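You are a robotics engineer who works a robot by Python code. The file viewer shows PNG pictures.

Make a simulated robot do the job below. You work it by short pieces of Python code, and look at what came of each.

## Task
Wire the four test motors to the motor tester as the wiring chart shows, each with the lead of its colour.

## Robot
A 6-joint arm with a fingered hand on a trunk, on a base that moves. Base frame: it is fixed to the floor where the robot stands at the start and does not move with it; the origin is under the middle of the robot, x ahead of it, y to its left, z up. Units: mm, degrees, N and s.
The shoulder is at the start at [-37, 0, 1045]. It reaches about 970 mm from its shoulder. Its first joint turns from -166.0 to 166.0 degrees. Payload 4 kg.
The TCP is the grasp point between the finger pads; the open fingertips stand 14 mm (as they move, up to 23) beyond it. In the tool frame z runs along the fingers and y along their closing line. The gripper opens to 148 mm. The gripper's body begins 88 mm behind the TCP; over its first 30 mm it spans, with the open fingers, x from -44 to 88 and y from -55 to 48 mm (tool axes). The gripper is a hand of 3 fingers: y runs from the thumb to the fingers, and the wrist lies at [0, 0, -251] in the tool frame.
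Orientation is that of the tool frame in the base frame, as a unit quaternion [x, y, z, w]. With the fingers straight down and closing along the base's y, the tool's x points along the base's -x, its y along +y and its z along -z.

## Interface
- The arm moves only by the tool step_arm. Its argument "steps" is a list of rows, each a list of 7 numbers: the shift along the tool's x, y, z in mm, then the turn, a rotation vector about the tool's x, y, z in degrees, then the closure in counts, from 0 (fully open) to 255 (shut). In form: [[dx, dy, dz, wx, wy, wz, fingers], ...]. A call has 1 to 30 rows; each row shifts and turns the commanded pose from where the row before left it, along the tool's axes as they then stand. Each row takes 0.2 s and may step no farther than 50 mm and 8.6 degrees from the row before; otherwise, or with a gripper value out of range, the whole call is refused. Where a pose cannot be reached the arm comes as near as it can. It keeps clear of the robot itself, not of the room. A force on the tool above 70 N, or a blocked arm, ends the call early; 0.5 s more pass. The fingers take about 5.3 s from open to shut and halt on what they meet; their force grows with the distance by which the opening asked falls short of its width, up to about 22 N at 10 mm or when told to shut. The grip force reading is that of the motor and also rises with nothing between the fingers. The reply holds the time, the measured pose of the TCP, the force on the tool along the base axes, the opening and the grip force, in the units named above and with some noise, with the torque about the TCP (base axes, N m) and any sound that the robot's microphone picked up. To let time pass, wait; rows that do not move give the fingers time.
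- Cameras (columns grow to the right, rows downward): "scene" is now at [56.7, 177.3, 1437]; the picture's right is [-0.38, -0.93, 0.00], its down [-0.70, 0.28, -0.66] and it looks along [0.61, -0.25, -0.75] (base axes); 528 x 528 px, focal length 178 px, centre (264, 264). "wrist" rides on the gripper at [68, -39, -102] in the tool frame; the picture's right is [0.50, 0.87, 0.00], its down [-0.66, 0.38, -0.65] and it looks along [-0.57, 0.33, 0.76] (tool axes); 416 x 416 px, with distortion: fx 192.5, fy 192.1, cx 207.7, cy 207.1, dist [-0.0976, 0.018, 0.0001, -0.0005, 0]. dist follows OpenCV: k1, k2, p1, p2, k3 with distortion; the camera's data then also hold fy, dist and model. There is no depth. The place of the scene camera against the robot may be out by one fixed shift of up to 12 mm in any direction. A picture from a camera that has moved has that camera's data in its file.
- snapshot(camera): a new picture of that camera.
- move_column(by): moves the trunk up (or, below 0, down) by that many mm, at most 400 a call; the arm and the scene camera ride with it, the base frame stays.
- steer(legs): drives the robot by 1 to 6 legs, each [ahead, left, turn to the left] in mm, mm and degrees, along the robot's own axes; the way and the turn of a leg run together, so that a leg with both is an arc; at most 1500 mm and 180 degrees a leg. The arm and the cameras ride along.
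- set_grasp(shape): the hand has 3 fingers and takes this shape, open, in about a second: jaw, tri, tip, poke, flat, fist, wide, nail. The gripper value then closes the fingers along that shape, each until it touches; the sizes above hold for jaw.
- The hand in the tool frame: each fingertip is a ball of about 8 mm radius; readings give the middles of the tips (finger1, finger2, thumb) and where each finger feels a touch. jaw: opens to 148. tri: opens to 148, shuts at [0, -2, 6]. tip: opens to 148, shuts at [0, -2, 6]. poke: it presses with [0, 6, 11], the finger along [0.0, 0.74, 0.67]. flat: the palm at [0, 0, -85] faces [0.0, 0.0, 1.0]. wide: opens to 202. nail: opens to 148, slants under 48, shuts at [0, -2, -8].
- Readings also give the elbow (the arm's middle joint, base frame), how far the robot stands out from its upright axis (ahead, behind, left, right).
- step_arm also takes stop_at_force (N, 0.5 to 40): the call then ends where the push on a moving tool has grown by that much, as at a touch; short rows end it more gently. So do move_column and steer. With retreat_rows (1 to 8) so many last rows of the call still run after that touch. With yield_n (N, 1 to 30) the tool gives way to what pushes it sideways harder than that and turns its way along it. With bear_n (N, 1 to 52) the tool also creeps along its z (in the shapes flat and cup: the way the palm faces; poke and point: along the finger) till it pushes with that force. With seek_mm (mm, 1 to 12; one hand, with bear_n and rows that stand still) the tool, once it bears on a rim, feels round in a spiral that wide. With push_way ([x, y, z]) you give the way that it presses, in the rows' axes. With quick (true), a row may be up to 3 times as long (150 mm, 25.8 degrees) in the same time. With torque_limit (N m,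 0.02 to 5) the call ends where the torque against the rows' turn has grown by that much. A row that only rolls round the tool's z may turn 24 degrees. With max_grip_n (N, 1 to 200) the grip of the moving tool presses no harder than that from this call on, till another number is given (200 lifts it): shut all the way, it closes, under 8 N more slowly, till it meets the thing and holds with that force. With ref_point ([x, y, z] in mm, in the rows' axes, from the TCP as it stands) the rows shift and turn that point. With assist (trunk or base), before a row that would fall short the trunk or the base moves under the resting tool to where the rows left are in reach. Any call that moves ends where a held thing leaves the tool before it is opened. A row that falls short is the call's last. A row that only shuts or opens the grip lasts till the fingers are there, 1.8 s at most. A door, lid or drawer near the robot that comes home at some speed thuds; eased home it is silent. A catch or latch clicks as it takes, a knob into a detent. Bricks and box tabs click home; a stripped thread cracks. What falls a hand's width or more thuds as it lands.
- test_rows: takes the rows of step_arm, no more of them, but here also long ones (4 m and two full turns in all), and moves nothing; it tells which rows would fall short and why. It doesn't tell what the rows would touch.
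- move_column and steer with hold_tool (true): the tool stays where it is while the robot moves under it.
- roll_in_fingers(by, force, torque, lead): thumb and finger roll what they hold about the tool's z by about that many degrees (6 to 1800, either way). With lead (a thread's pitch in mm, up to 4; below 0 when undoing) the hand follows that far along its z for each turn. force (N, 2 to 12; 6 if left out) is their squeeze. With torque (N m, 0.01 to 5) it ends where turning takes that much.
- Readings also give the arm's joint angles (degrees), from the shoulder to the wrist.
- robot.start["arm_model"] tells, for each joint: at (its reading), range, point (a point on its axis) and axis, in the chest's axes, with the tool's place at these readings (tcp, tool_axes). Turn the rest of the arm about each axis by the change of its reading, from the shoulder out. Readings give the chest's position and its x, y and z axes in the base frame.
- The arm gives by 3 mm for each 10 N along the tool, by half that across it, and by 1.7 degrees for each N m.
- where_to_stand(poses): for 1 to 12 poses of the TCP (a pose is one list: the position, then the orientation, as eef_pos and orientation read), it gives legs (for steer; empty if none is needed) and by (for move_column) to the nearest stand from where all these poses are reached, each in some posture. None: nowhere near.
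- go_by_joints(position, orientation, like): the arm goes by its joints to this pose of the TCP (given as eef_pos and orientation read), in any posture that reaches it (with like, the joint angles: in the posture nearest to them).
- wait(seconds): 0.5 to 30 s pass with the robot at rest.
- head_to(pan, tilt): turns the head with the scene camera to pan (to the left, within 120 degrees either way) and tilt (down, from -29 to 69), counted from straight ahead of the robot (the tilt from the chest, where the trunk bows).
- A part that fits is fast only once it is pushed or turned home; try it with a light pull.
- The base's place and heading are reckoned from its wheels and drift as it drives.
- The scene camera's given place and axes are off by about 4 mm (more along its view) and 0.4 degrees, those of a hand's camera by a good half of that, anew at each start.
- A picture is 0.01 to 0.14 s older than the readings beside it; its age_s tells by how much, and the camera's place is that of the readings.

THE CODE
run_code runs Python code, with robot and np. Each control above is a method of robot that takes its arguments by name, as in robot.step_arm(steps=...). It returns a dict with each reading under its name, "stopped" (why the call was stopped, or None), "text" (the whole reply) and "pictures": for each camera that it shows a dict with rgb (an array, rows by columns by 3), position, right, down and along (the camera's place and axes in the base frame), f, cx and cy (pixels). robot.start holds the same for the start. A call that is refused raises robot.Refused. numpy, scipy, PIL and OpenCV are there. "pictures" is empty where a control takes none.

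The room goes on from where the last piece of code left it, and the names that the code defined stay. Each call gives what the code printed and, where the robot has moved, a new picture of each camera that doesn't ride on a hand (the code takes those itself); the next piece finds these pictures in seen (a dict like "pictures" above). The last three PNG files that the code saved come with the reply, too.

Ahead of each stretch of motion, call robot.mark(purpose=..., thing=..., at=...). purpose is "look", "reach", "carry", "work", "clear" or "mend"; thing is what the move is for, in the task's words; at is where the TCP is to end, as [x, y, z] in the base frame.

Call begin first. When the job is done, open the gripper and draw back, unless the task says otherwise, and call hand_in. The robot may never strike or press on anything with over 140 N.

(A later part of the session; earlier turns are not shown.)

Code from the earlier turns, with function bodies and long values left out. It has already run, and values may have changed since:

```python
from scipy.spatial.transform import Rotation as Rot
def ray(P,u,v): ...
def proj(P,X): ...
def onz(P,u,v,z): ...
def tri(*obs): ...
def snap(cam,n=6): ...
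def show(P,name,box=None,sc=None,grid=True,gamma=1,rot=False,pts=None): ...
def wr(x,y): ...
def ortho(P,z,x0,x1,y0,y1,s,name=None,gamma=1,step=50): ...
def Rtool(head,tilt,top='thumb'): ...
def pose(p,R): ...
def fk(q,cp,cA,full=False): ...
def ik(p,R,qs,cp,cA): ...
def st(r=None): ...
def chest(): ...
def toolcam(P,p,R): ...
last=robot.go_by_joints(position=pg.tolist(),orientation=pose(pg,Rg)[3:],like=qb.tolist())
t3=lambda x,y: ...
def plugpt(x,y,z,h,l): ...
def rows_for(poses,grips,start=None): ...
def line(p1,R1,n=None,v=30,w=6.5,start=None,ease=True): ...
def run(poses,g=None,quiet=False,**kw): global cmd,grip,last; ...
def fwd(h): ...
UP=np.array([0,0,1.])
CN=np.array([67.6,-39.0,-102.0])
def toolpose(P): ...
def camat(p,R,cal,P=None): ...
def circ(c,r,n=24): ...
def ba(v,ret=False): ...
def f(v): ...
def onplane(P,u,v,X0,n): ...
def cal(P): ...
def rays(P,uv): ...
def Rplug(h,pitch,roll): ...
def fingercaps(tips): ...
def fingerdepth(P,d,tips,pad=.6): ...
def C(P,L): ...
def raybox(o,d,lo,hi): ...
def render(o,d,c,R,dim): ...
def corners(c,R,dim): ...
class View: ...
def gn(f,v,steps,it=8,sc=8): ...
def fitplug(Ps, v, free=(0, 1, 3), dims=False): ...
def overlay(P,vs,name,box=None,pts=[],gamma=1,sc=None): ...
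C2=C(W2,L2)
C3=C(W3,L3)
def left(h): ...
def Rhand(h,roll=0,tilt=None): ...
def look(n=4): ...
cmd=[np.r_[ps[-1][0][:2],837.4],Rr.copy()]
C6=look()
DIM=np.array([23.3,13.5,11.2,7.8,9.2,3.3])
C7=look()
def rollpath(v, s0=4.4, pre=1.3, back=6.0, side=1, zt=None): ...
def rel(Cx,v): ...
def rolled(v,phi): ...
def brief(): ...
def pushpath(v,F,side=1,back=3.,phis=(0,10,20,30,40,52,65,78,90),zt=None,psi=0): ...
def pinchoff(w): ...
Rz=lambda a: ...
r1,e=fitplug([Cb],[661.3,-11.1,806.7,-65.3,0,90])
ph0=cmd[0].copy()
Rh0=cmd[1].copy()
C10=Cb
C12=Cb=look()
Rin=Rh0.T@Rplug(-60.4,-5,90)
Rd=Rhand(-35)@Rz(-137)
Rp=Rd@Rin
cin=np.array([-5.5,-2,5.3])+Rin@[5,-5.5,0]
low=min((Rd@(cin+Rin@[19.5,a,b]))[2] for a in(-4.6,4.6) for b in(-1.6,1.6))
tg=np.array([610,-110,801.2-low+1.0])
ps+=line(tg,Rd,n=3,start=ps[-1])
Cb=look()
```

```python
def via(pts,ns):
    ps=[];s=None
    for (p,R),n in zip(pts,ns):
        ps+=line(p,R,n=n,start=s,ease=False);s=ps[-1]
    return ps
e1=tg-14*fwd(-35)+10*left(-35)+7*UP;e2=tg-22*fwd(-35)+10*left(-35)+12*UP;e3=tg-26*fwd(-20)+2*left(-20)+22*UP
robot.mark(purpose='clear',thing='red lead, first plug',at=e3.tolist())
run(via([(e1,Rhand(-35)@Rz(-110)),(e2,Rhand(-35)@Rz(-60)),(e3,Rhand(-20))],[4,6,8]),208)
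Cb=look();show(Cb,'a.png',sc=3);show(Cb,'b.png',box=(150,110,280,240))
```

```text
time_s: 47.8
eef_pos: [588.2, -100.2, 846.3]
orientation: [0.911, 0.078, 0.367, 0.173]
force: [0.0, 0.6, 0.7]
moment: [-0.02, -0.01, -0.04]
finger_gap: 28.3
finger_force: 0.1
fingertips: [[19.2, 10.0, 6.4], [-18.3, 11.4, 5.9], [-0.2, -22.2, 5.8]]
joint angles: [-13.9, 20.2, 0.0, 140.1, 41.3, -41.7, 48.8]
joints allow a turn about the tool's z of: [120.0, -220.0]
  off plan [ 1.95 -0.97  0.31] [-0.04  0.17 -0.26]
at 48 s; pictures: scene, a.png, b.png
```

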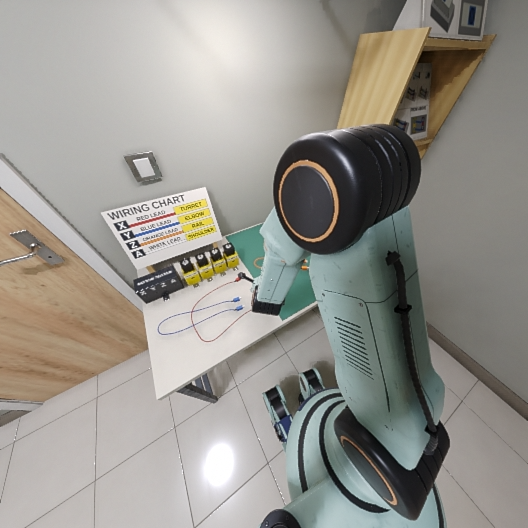

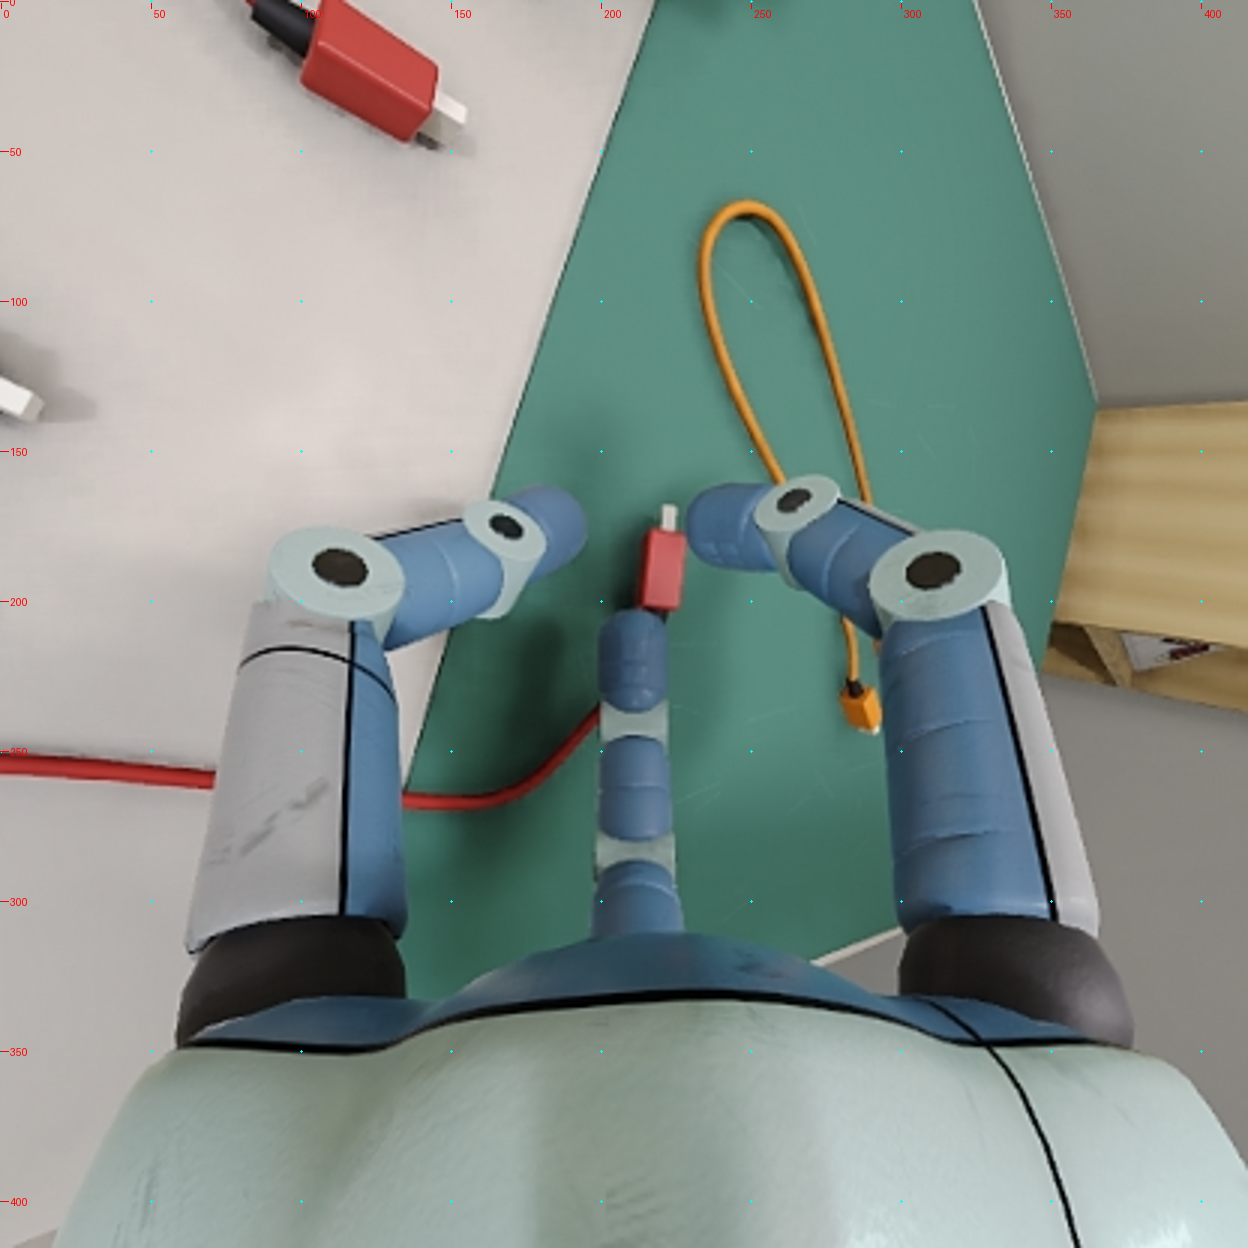

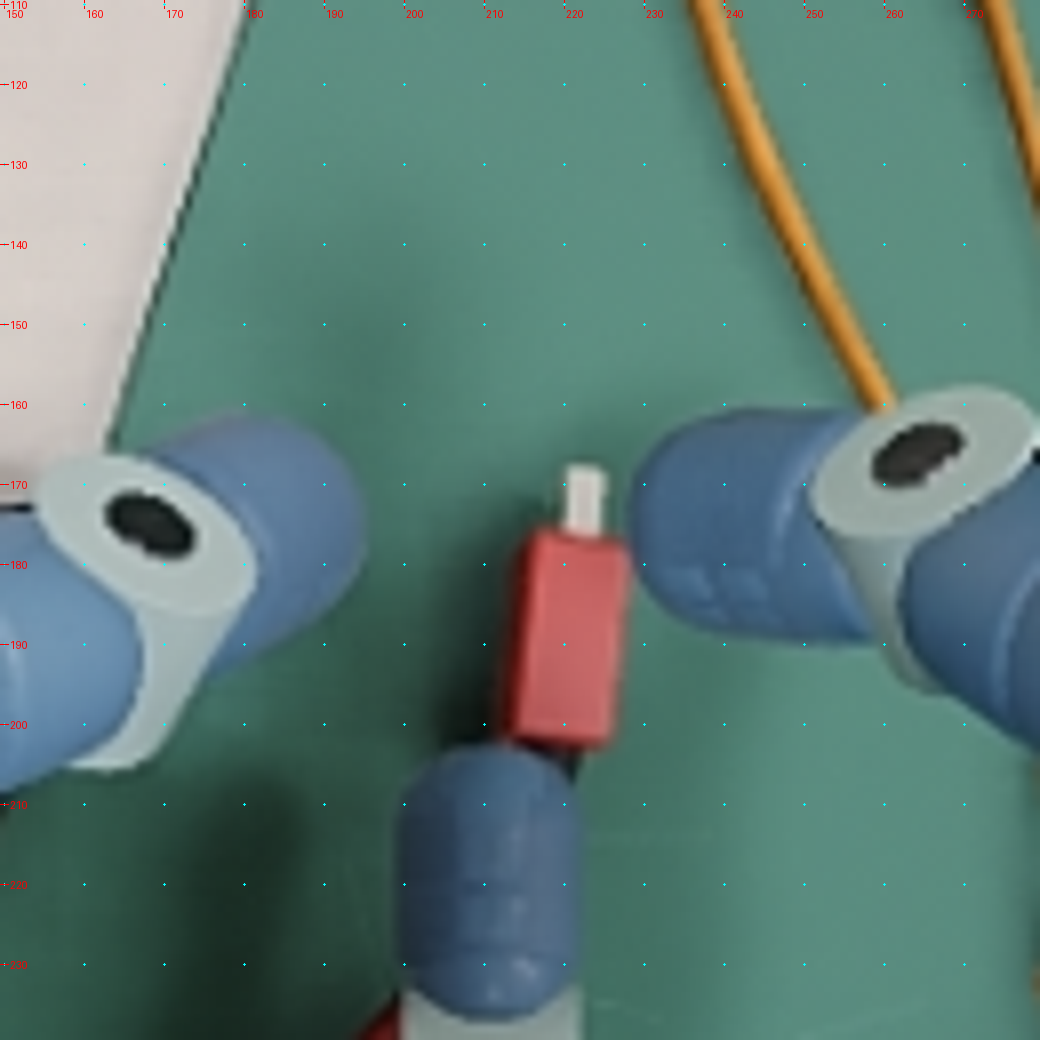

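```python
ZM=801.8
def guess(P,rear,front,z,roll=90):
    a=onz(P,*rear,z);b=onz(P,*front,z);d=b-a;hh=DIM[1]/2 if roll==90 else DIM[2]/2
    return np.r_[((a+b)/2)[:2],z-hh,np.degrees(np.arctan2(d[1],d[0])),0,roll]
C13=Cb;r2,e=fitplug([Cb],guess(Cb,(220,202),(222.3,176.5),ZM+13.5));print(r2,e)
print(fitplug([C2,C3,C6,C7,C10,C12,C13],r1,free=(0,1,2,3)))
for Cx in(C2,C3,C6,C7,C10,C12,C13):print(fitplug([Cx],[661.5,-11,806.5,-65.3,0,90],free=(0,1) if Cx is not C10 and Cx is not C12 else (0,2)))
h=r2[3];PP=pushpath(r2,np.array(last['fingertips'][1]),side=-1,zt=ZM,back=4)
print(ik(*PP[0],last['joint angles'],*chest()))
robot.mark(purpose='mend',thing='red lead, first plug (tip it flat on the mat)',at=PP[-1][0].tolist())
a=(PP[0][0]+17*UP,PP[0][1]);ps=line(*a,n=8);ps+=line(PP[0][0]+4*UP,PP[0][1],n=2,start=a)
run(ps,208)
Cb=look();r2,e=fitplug([Cb,C13],r2,free=(0,1,2,3));print(r2,e);rel(Cb,r2);overlay(Cb,[r2],'a.png')
```

```text
[ 603.38 -132.29  808.55   16.75    0.     90.  ] 9.9
(array([661.54, -11.26, 806.4 , -66.75,   0.  ,  90.  ]), 12.5)
(array([660.07, -10.8 , 806.5 , -65.3 ,   0.  ,  90.  ]), 8.1)
(array([661.22, -10.91, 806.5 , -65.3 ,   0.  ,  90.  ]), 3.7)
(array([661.5, -11.4, 806.5, -65.3,   0. ,  90. ]), 8.4)
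(array([661.27, -11.18, 806.5 , -65.3 ,   0.  ,  90.  ]), 5.7)
(array([663.19, -11.  , 806.12, -65.3 ,   0.  ,  90.  ]), 12.6)
(array([663.1 , -11.  , 805.61, -65.3 ,   0.  ,  90.  ]), 12.3)
(array([661.59, -11.66, 806.5 , -65.3 ,   0.  ,  90.  ]), 13.8)
(array([ 12.53,  24.66,   0.  , 137.84, -34.99, -42.95,  68.15]), np.float64(3.0875830943434897e-13))
time_s: 50.1
eef_pos: [601.7, -131.7, 829.0]
orientation: [0.839, 0.362, 0.403, 0.048]
force: [-0.3, -0.1, -0.1]
moment: [0.01, 0.01, 0.0]
finger_gap: 28.3
finger_force: 0.0
fingertips: [[19.2, 10.0, 6.4], [-18.3, 11.4, 5.9], [-0.2, -22.2, 5.8]]
joint angles: [12.7, 23.8, 0.0, 138.2, -35.2, -42.4, 68.5]
joints allow a turn about the tool's z of: [100.0, -240.0]
  off plan [ 0.54 -1.27  0.91] [-0.12  0.07 -0.11]
[ 603.44 -132.28  808.91   14.21    0.     90.  ] 10.2
f1 fwd 17.6 left 4.1 up 39.4
f2 fwd -3.3 left -16.8 up 16.2
th fwd -5.6 left 21.3 up 15.3
at 50 s; pictures: scene, a.png
```

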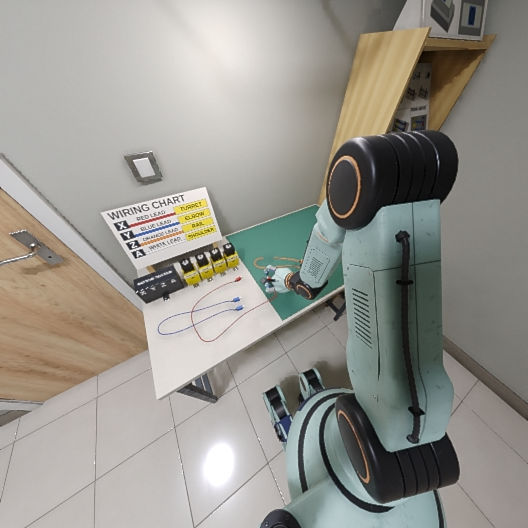

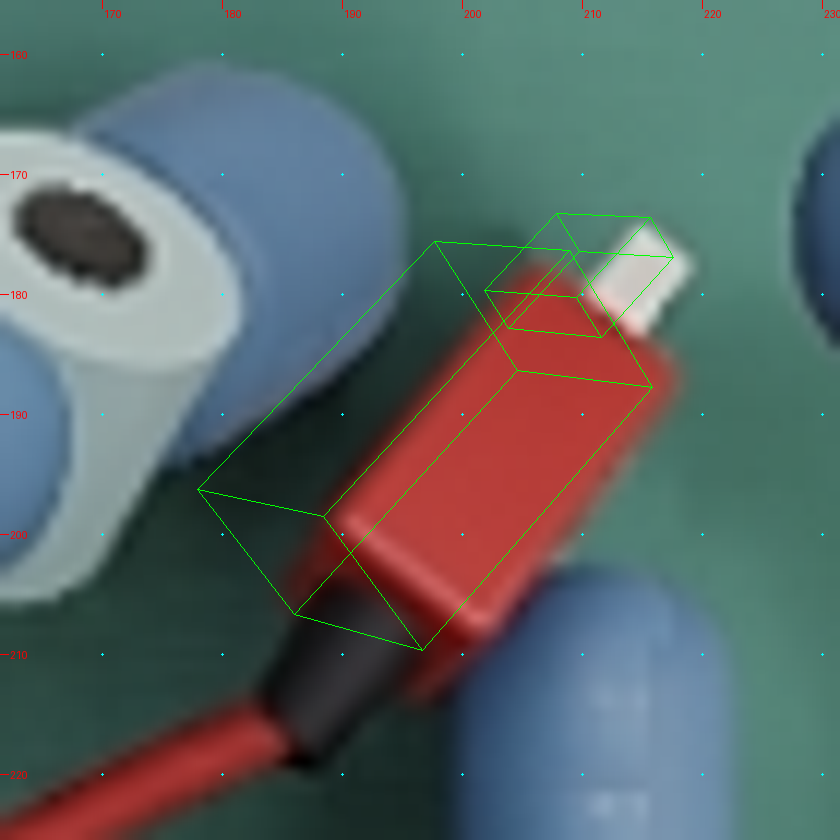

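```python
C14=Cb
for Cx,nm in((C13,'a.png'),(C14,'b.png')):
    fs=[fitplug([Cx],[604,-132,ZM+8.5,16,0,a],free=(0,1,3,5)) for a in(50,70,90)];print(fs);v=min(fs,key=lambda a:a[1])[0];overlay(Cx,[v],nm)
print(fitplug([C13,C14],v,free=(0,1,2,3,4,5)));rel(C14,v);show(C14,'c.png',sc=3)
```

```text
[(array([ 605.37, -136.78,  810.3 ,   22.53,    0.  ,   56.43]), 4.9), (array([ 605.21, -136.23,  810.3 ,   22.63,    0.  ,   59.69]), 5.8), (array([ 605.21, -136.21,  810.3 ,   22.65,    0.  ,   59.78]), 5.9)]
[(array([ 605.28, -136.55,  810.3 ,   18.73,    0.  ,   51.52]), 9.1), (array([ 604.96, -135.95,  810.3 ,   19.29,    0.  ,   60.87]), 9.0), (array([ 605.01, -135.96,  810.3 ,   19.37,    0.  ,   60.89]), 9.1)]
(array([ 604.14, -135.66,  811.29,   15.74,   -6.35,   59.41]), 7.5)
f1 fwd 17.6 left 6.5 up 39.4
f2 fwd -5.0 left -12.5 up 16.2
th fwd -3.9 left 25.7 up 15.3
at 50 s; pictures: a.png, b.png, c.png
```

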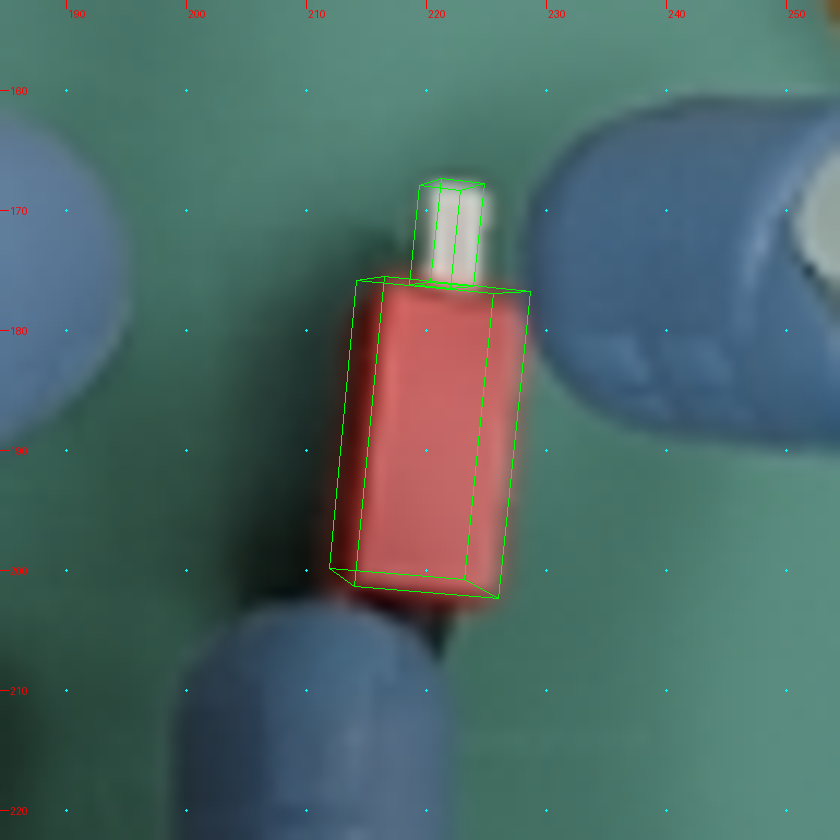

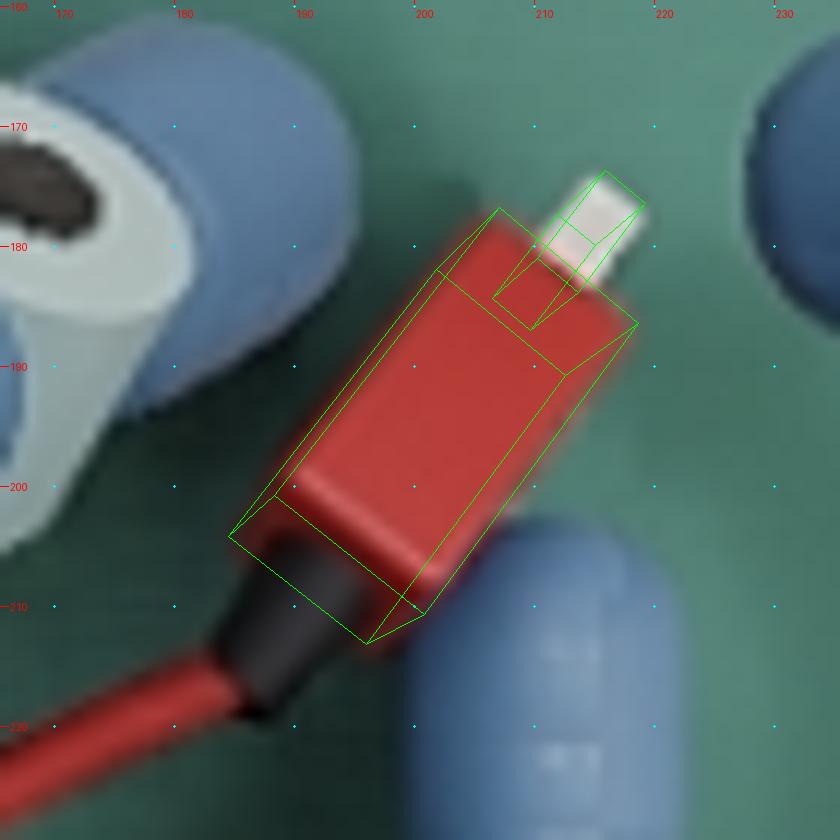

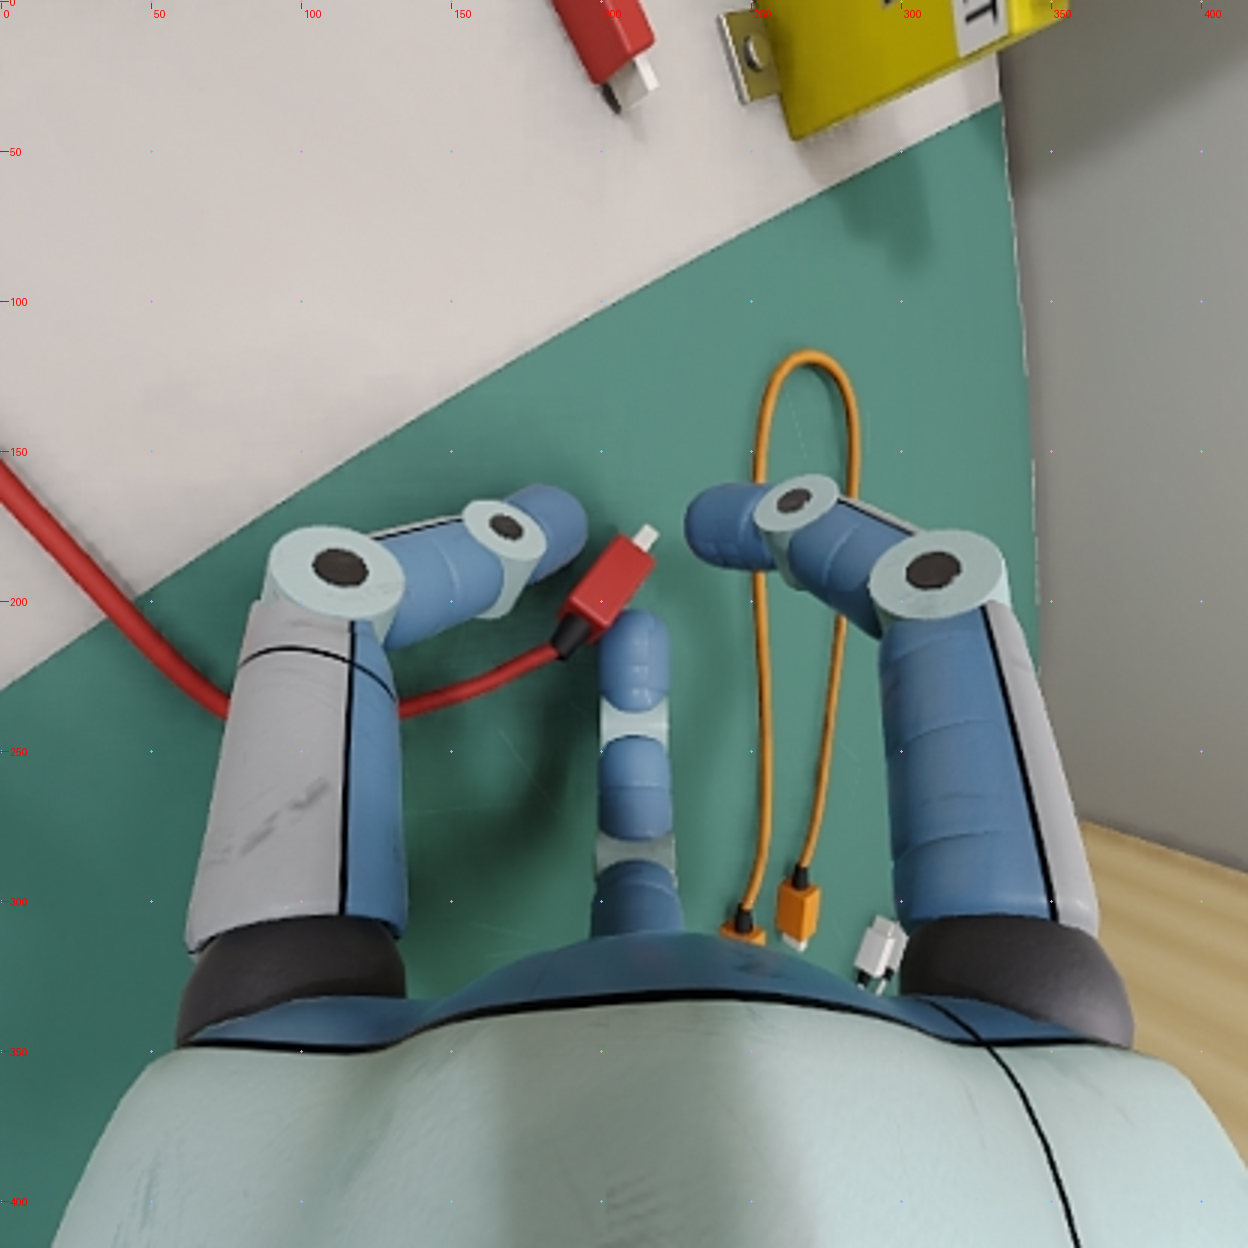

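```python
h=19.;r2=np.r_[(np.array([605,-136,0])+(1.5-5.6)*left(h))[:2],ZM+6.75,h,0,90]
PP=pushpath(r2,np.array(last['fingertips'][1]),side=-1,zt=ZM,back=3,phis=(24,32,40,48,56,64,72,80,88))
ps=line(*PP[1],n=2)+PP[2:]
run(ps,208,quiet=True);brief()
Cb=look();c=np.array([605,-136,0])+8*left(h)
fs=[fitplug([Cb],[c[0],c[1],ZM+z,h,0,a],free=(0,1,3,5)) for a,z in((0,5.6),(30,8.2),(60,8.6),(90,6.75))];print(fs);v=min(fs,key=lambda a:a[1])[0];rel(Cb,v);overlay(Cb,[v],'a.png',box=(150,150,250,250));show(Cb,'b.png',box=(150,150,250,250))
```

```text
F fwd -0.4 left -0.4 up 0.2 [[19.2, 10.0, 6.4], [-18.1, 11.3, 6.7], [-0.2, -22.2, 5.8]] [None, [-24.1, 8.8, 12.4], None] None []
[(array([ 601.2 , -125.91,  807.4 ,   10.83,    0.  ,   -6.1 ]), 8.7), (array([ 599.22, -124.64,  810.  ,   10.71,    0.  ,   -6.83]), 9.1), (array([ 598.58, -123.66,  810.4 ,   12.84,    0.  ,   81.06]), 14.4), (array([ 601.  , -125.52,  808.55,   11.12,    0.  ,  112.18]), 12.7)]
f1 fwd 16.5 left 21.5 up 43.5
f2 fwd -1.5 left -1.1 up 19.9
th fwd -8.4 left 36.3 up 19.5
at 53 s; pictures: scene, a.png, b.png
```

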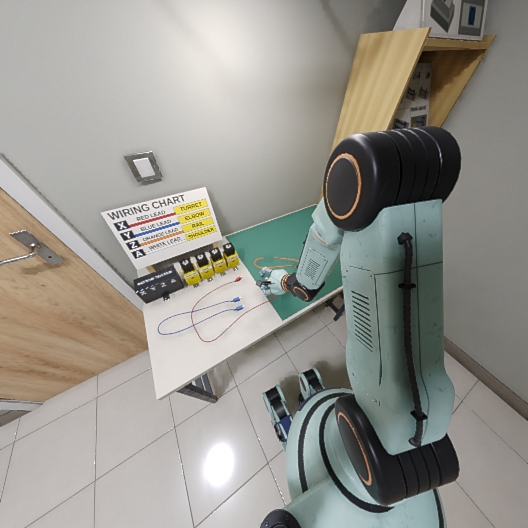

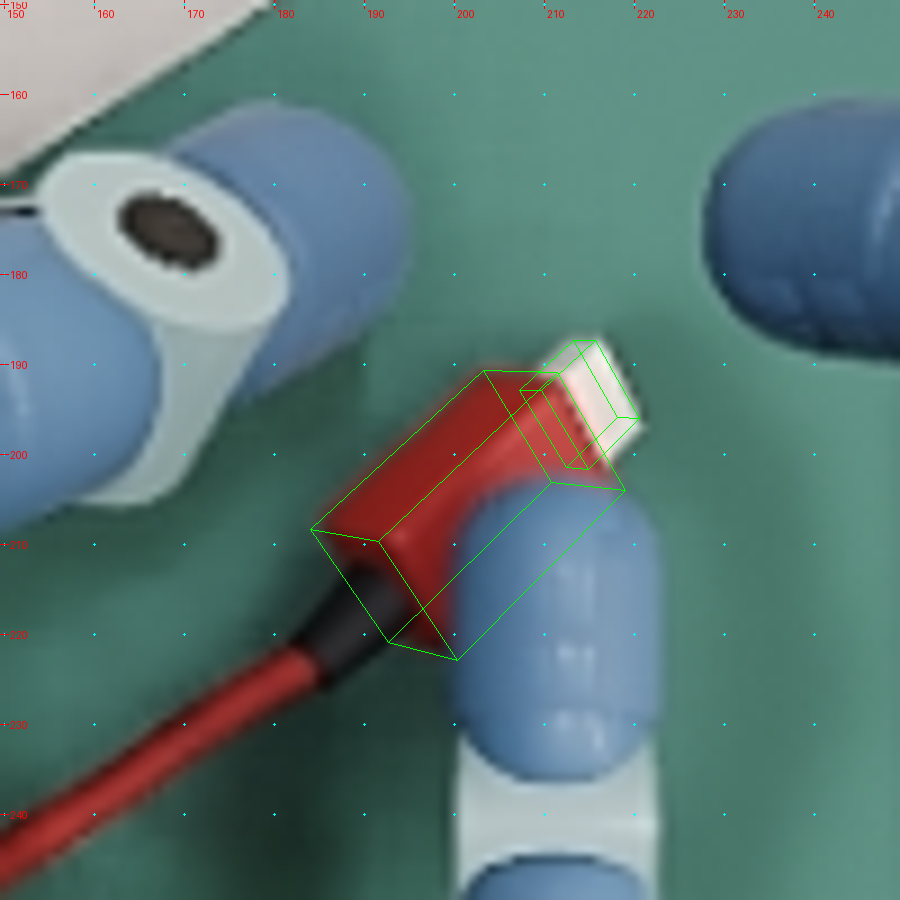

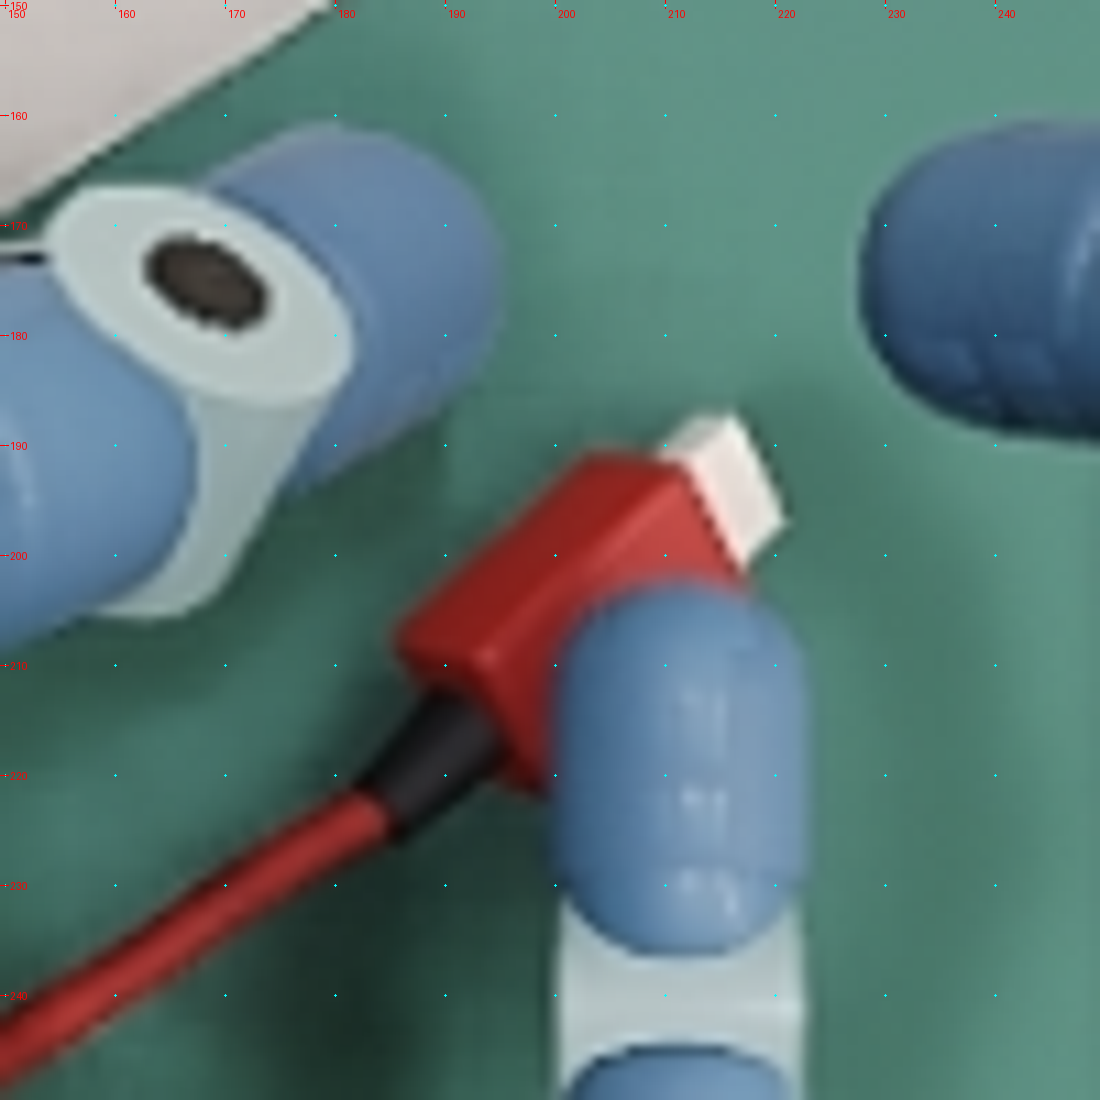

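```python
ZM=801.2;r2=np.array([601.5,-126.2,ZM+5.6,12,0,0]);h=r2[3];R=Rhand(h)
g=np.r_[r2[:2],ZM+8.5]-6.5*fwd(h)-R@pinchoff(13.5)
robot.mark(purpose='reach',thing='red lead, first plug',at=g.tolist())
a=(cmd[0]+3*UP-3*left(h),Rhand(17));ps=[a]+line(g+11*UP,R,n=3,start=a)
run(ps+ps[-1:],208,quiet=True);brief()
Cb=look()
fs=[fitplug([Cb],np.r_[(r2[:3]-u*left(h))[:2],ZM+z,h,0,a],free=(0,1,3,5)) for a,z,u in((0,5.6,0),(30,8.2,3.7),(60,8.6,8.2),(90,6.75,12.3))];print(fs);v=min(fs,key=lambda a:a[1])[0];rel(Cb,v);overlay(Cb,[v],'a.png',box=(150,130,250,230));show(Cb,'b.png',box=(150,130,250,230))
```

```text
F fwd -0.6 left 0.4 up -0.1 [[19.2, 10.0, 6.4], [-19.1, 11.1, 6.3], [-0.2, -22.2, 5.8]] None None []
[(array([ 606.18, -131.77,  806.8 ,   11.34,    0.  ,    8.34]), 8.7), (array([ 604.26, -130.75,  809.4 ,   10.82,    0.  ,   23.78]), 7.9), (array([ 603.71, -129.97,  809.8 ,   11.27,    0.  ,   98.19]), 10.4), (array([ 605.64, -131.35,  807.95,   10.66,    0.  ,  126.17]), 10.7)]
f1 fwd 10.7 left 6.5 up 43.4
f2 fwd -10.8 left -14.1 up 19.3
th fwd -12.1 left 24.1 up 19.3
at 54 s; pictures: scene, a.png, b.png
```

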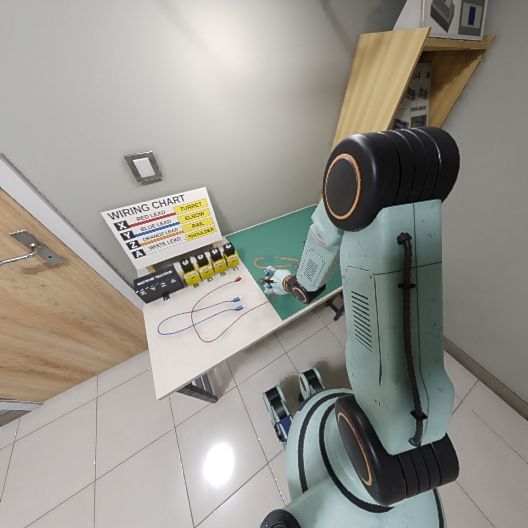

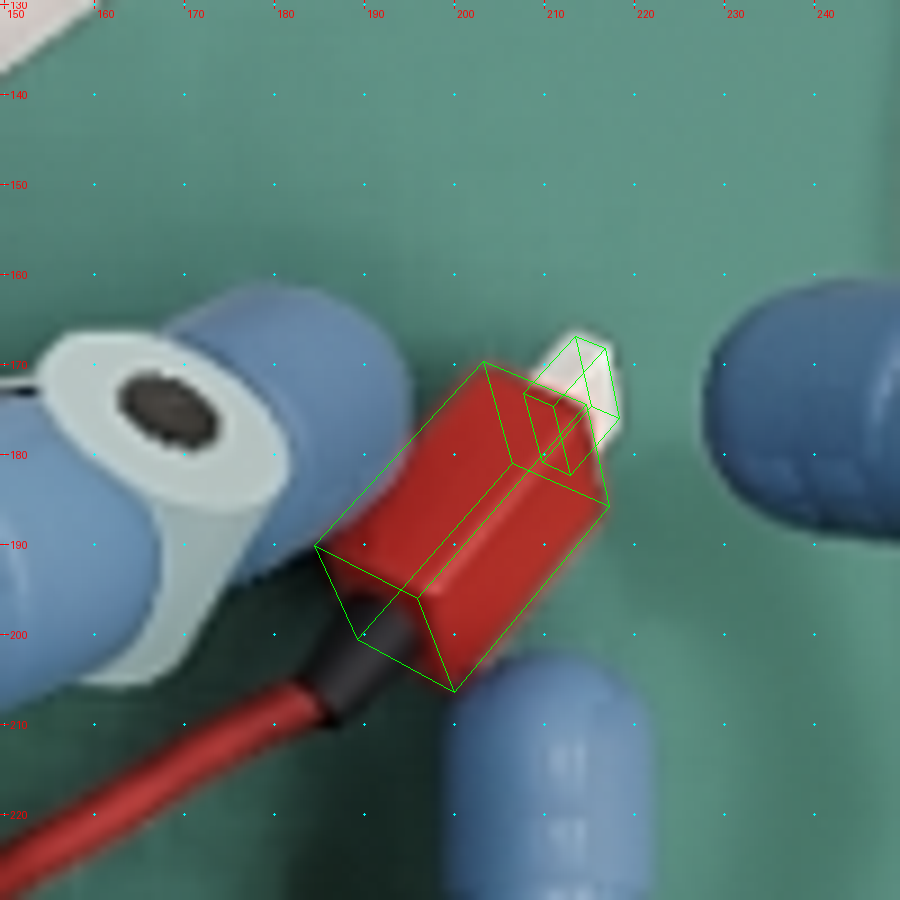

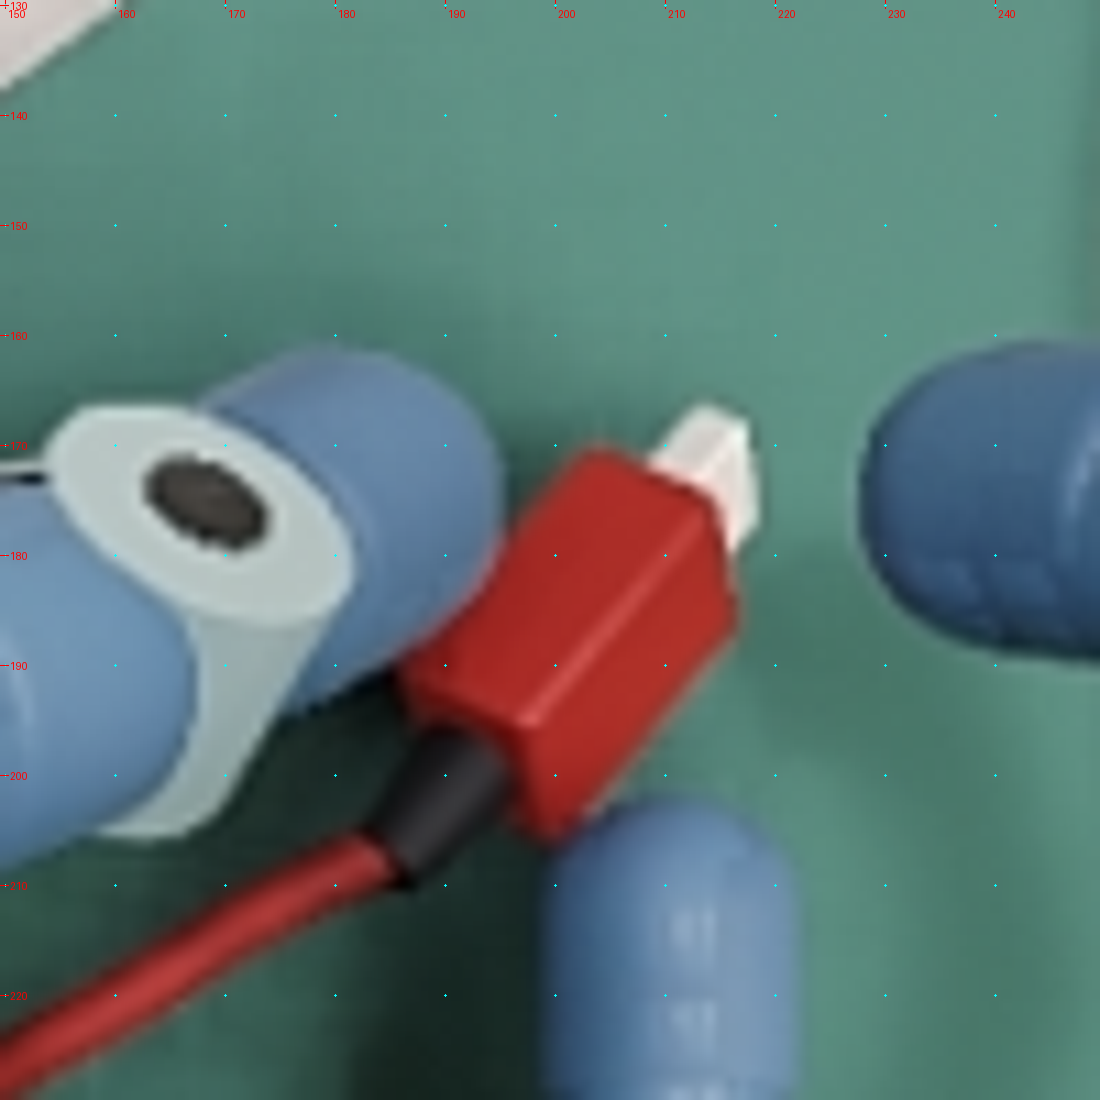

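```python
last=robot.wait(seconds=1.0)
Cb=look();v,e=fitplug([Cb],v,free=(0,1,3,5));print(v,e);rel(Cb,v);overlay(Cb,[v],'a.png',box=(150,130,250,230));show(Cb,'b.png',sc=3)
S=snap('scene',4);ortho(S,803,380,800,-250,380,2,'c.png')
```

```text
[ 604.31 -130.74  809.4    11.07    0.     23.22] 7.6
f1 fwd 10.8 left 6.5 up 43.4
f2 fwd -10.8 left -14.0 up 19.3
th fwd -11.9 left 24.3 up 19.3
at 55 s; pictures: scene, a.png, b.png, c.png
```

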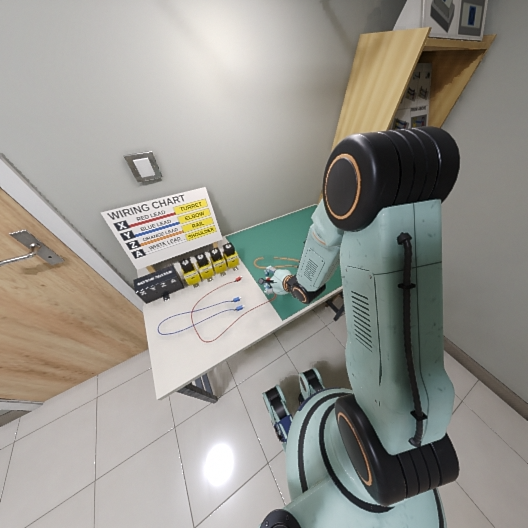

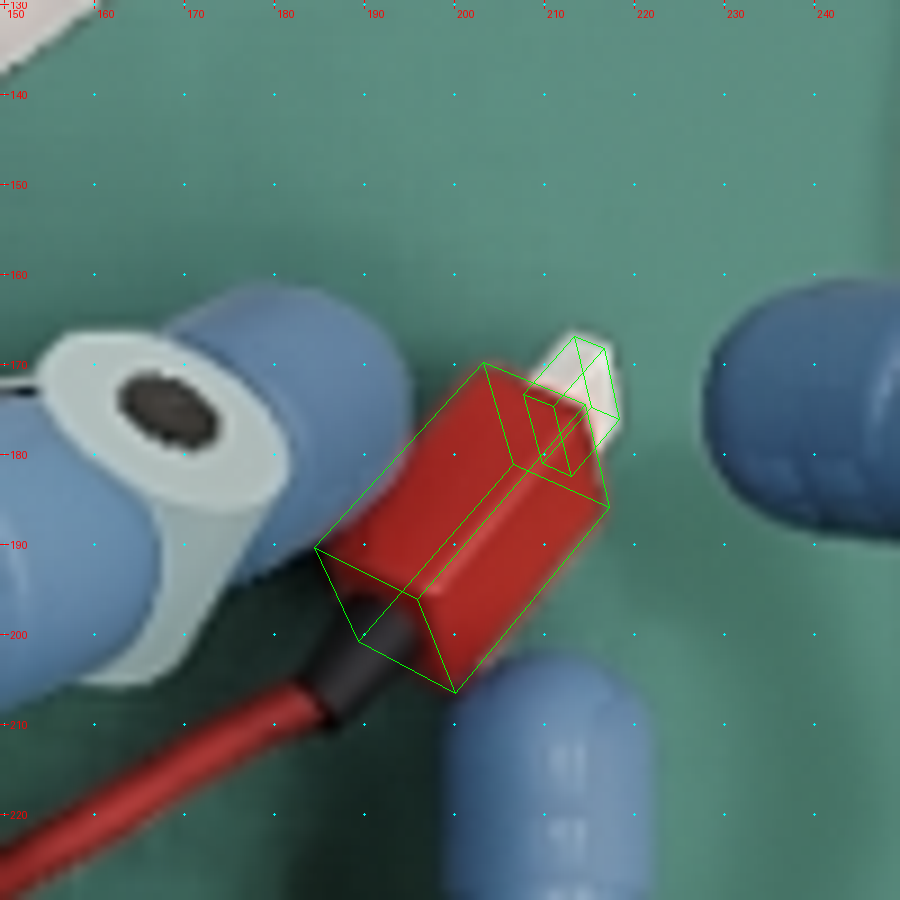

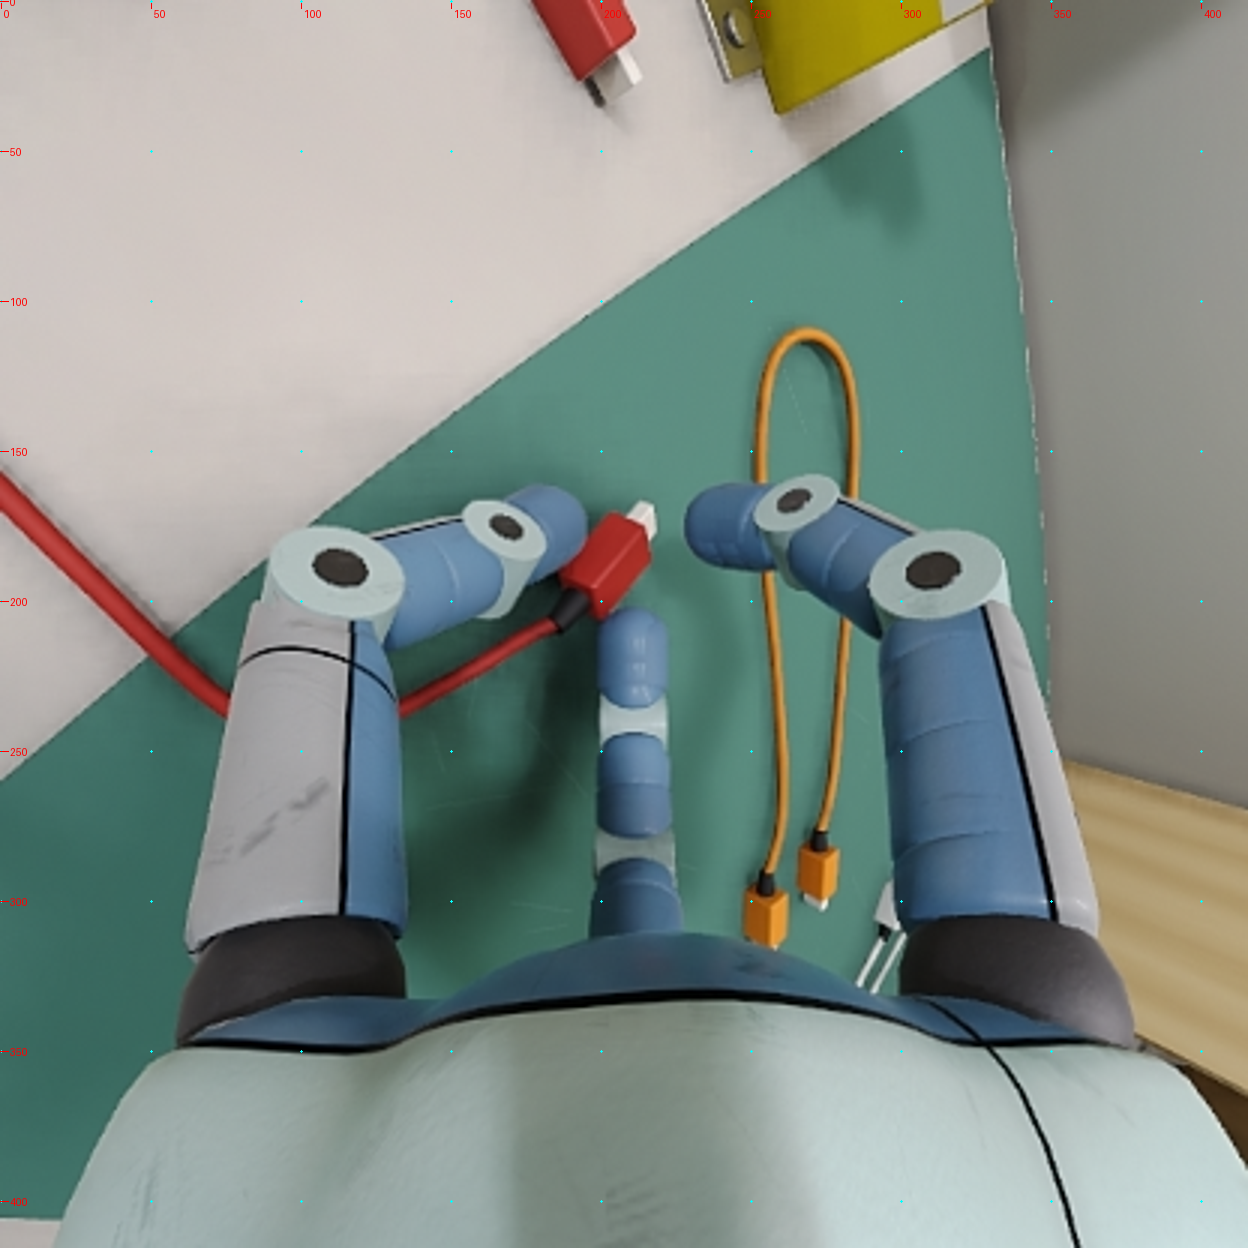

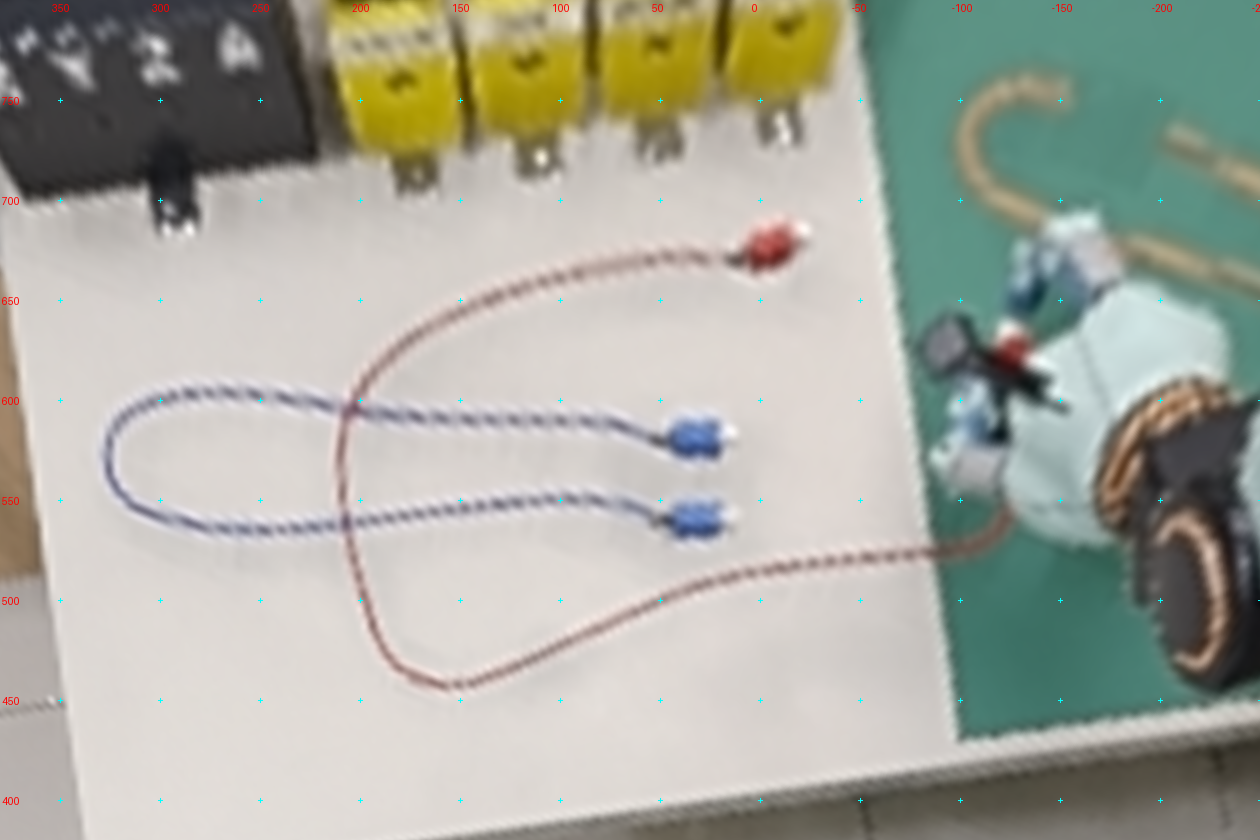

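```python
h=11.5;R=Rhand(h);c=np.array([604.3,-130.7,0])
g=c+(ZM+8.8)*UP-7*fwd(h)+5*left(h)-R@pinchoff(13.5)
ps=[(g+8*UP-3.5*left(h),R),(g+3*UP-3.5*left(h),R),(g+1.7*UP-2*left(h),R),(g+1.5*UP+.5*left(h),R),(g+1.3*UP+1*left(h),R),(g+.5*UP+.5*left(h),R),(g-.5*UP,R),(g-.5*UP,R),(g-.5*UP,R)]
run(ps,[208]*4+[243]*5)
Cb=look();fs=[fitplug([Cb],np.r_[(c+5*left(h))[:2],ZM+z,h,0,a],free=(0,1,3,5)) for a,z in((0,5.6),(22,7.8))];print(fs);v=min(fs,key=lambda a:a[1])[0];rel(Cb,v);overlay(Cb,[v],'a.png',box=(160,140,250,230));show(Cb,'b.png',box=(160,140,250,230))
```

```text
time_s: 58.2
eef_pos: [597.7, -127.5, 820.9]
orientation: [0.854, 0.324, 0.402, 0.066]
force: [-0.4, 1.1, 5.3]
mean force: [-0.78, 0.59, 5.39]
moment: [0.03, -0.08, 0.02]
finger_gap: 15.2
finger_force: 18.6
fingertips: [[3.6, 1.8, -0.1], [-12.2, 9.8, 4.9], [-0.1, -13.4, 5.7]]
touch: [[1.2, 1.1, 9.7], [-8.7, 4.0, 5.3], [-2.2, -8.9, 5.9]]
joint angles: [9.6, 25.0, 0.0, 139.8, -24.5, -44.2, 64.7]
joints allow a turn about the tool's z of: [100.0, -230.0]
  off plan [ 0.04 -0.55  1.06] [-0.06 -0.09  0.02]
[(array([ 604.  , -126.47,  806.8 ,   12.79,    0.  ,    0.53]), 11.3), (array([ 601.65, -125.48,  809.  ,   13.32,    0.  ,   13.88]), 12.6)]
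f1 fwd -3.8 left 1.5 up 22.2
f2 fwd -6.8 left -13.2 up 11.6
th fwd -6.4 left 12.9 up 10.3
at 58 s; pictures: scene, a.png, b.png
```

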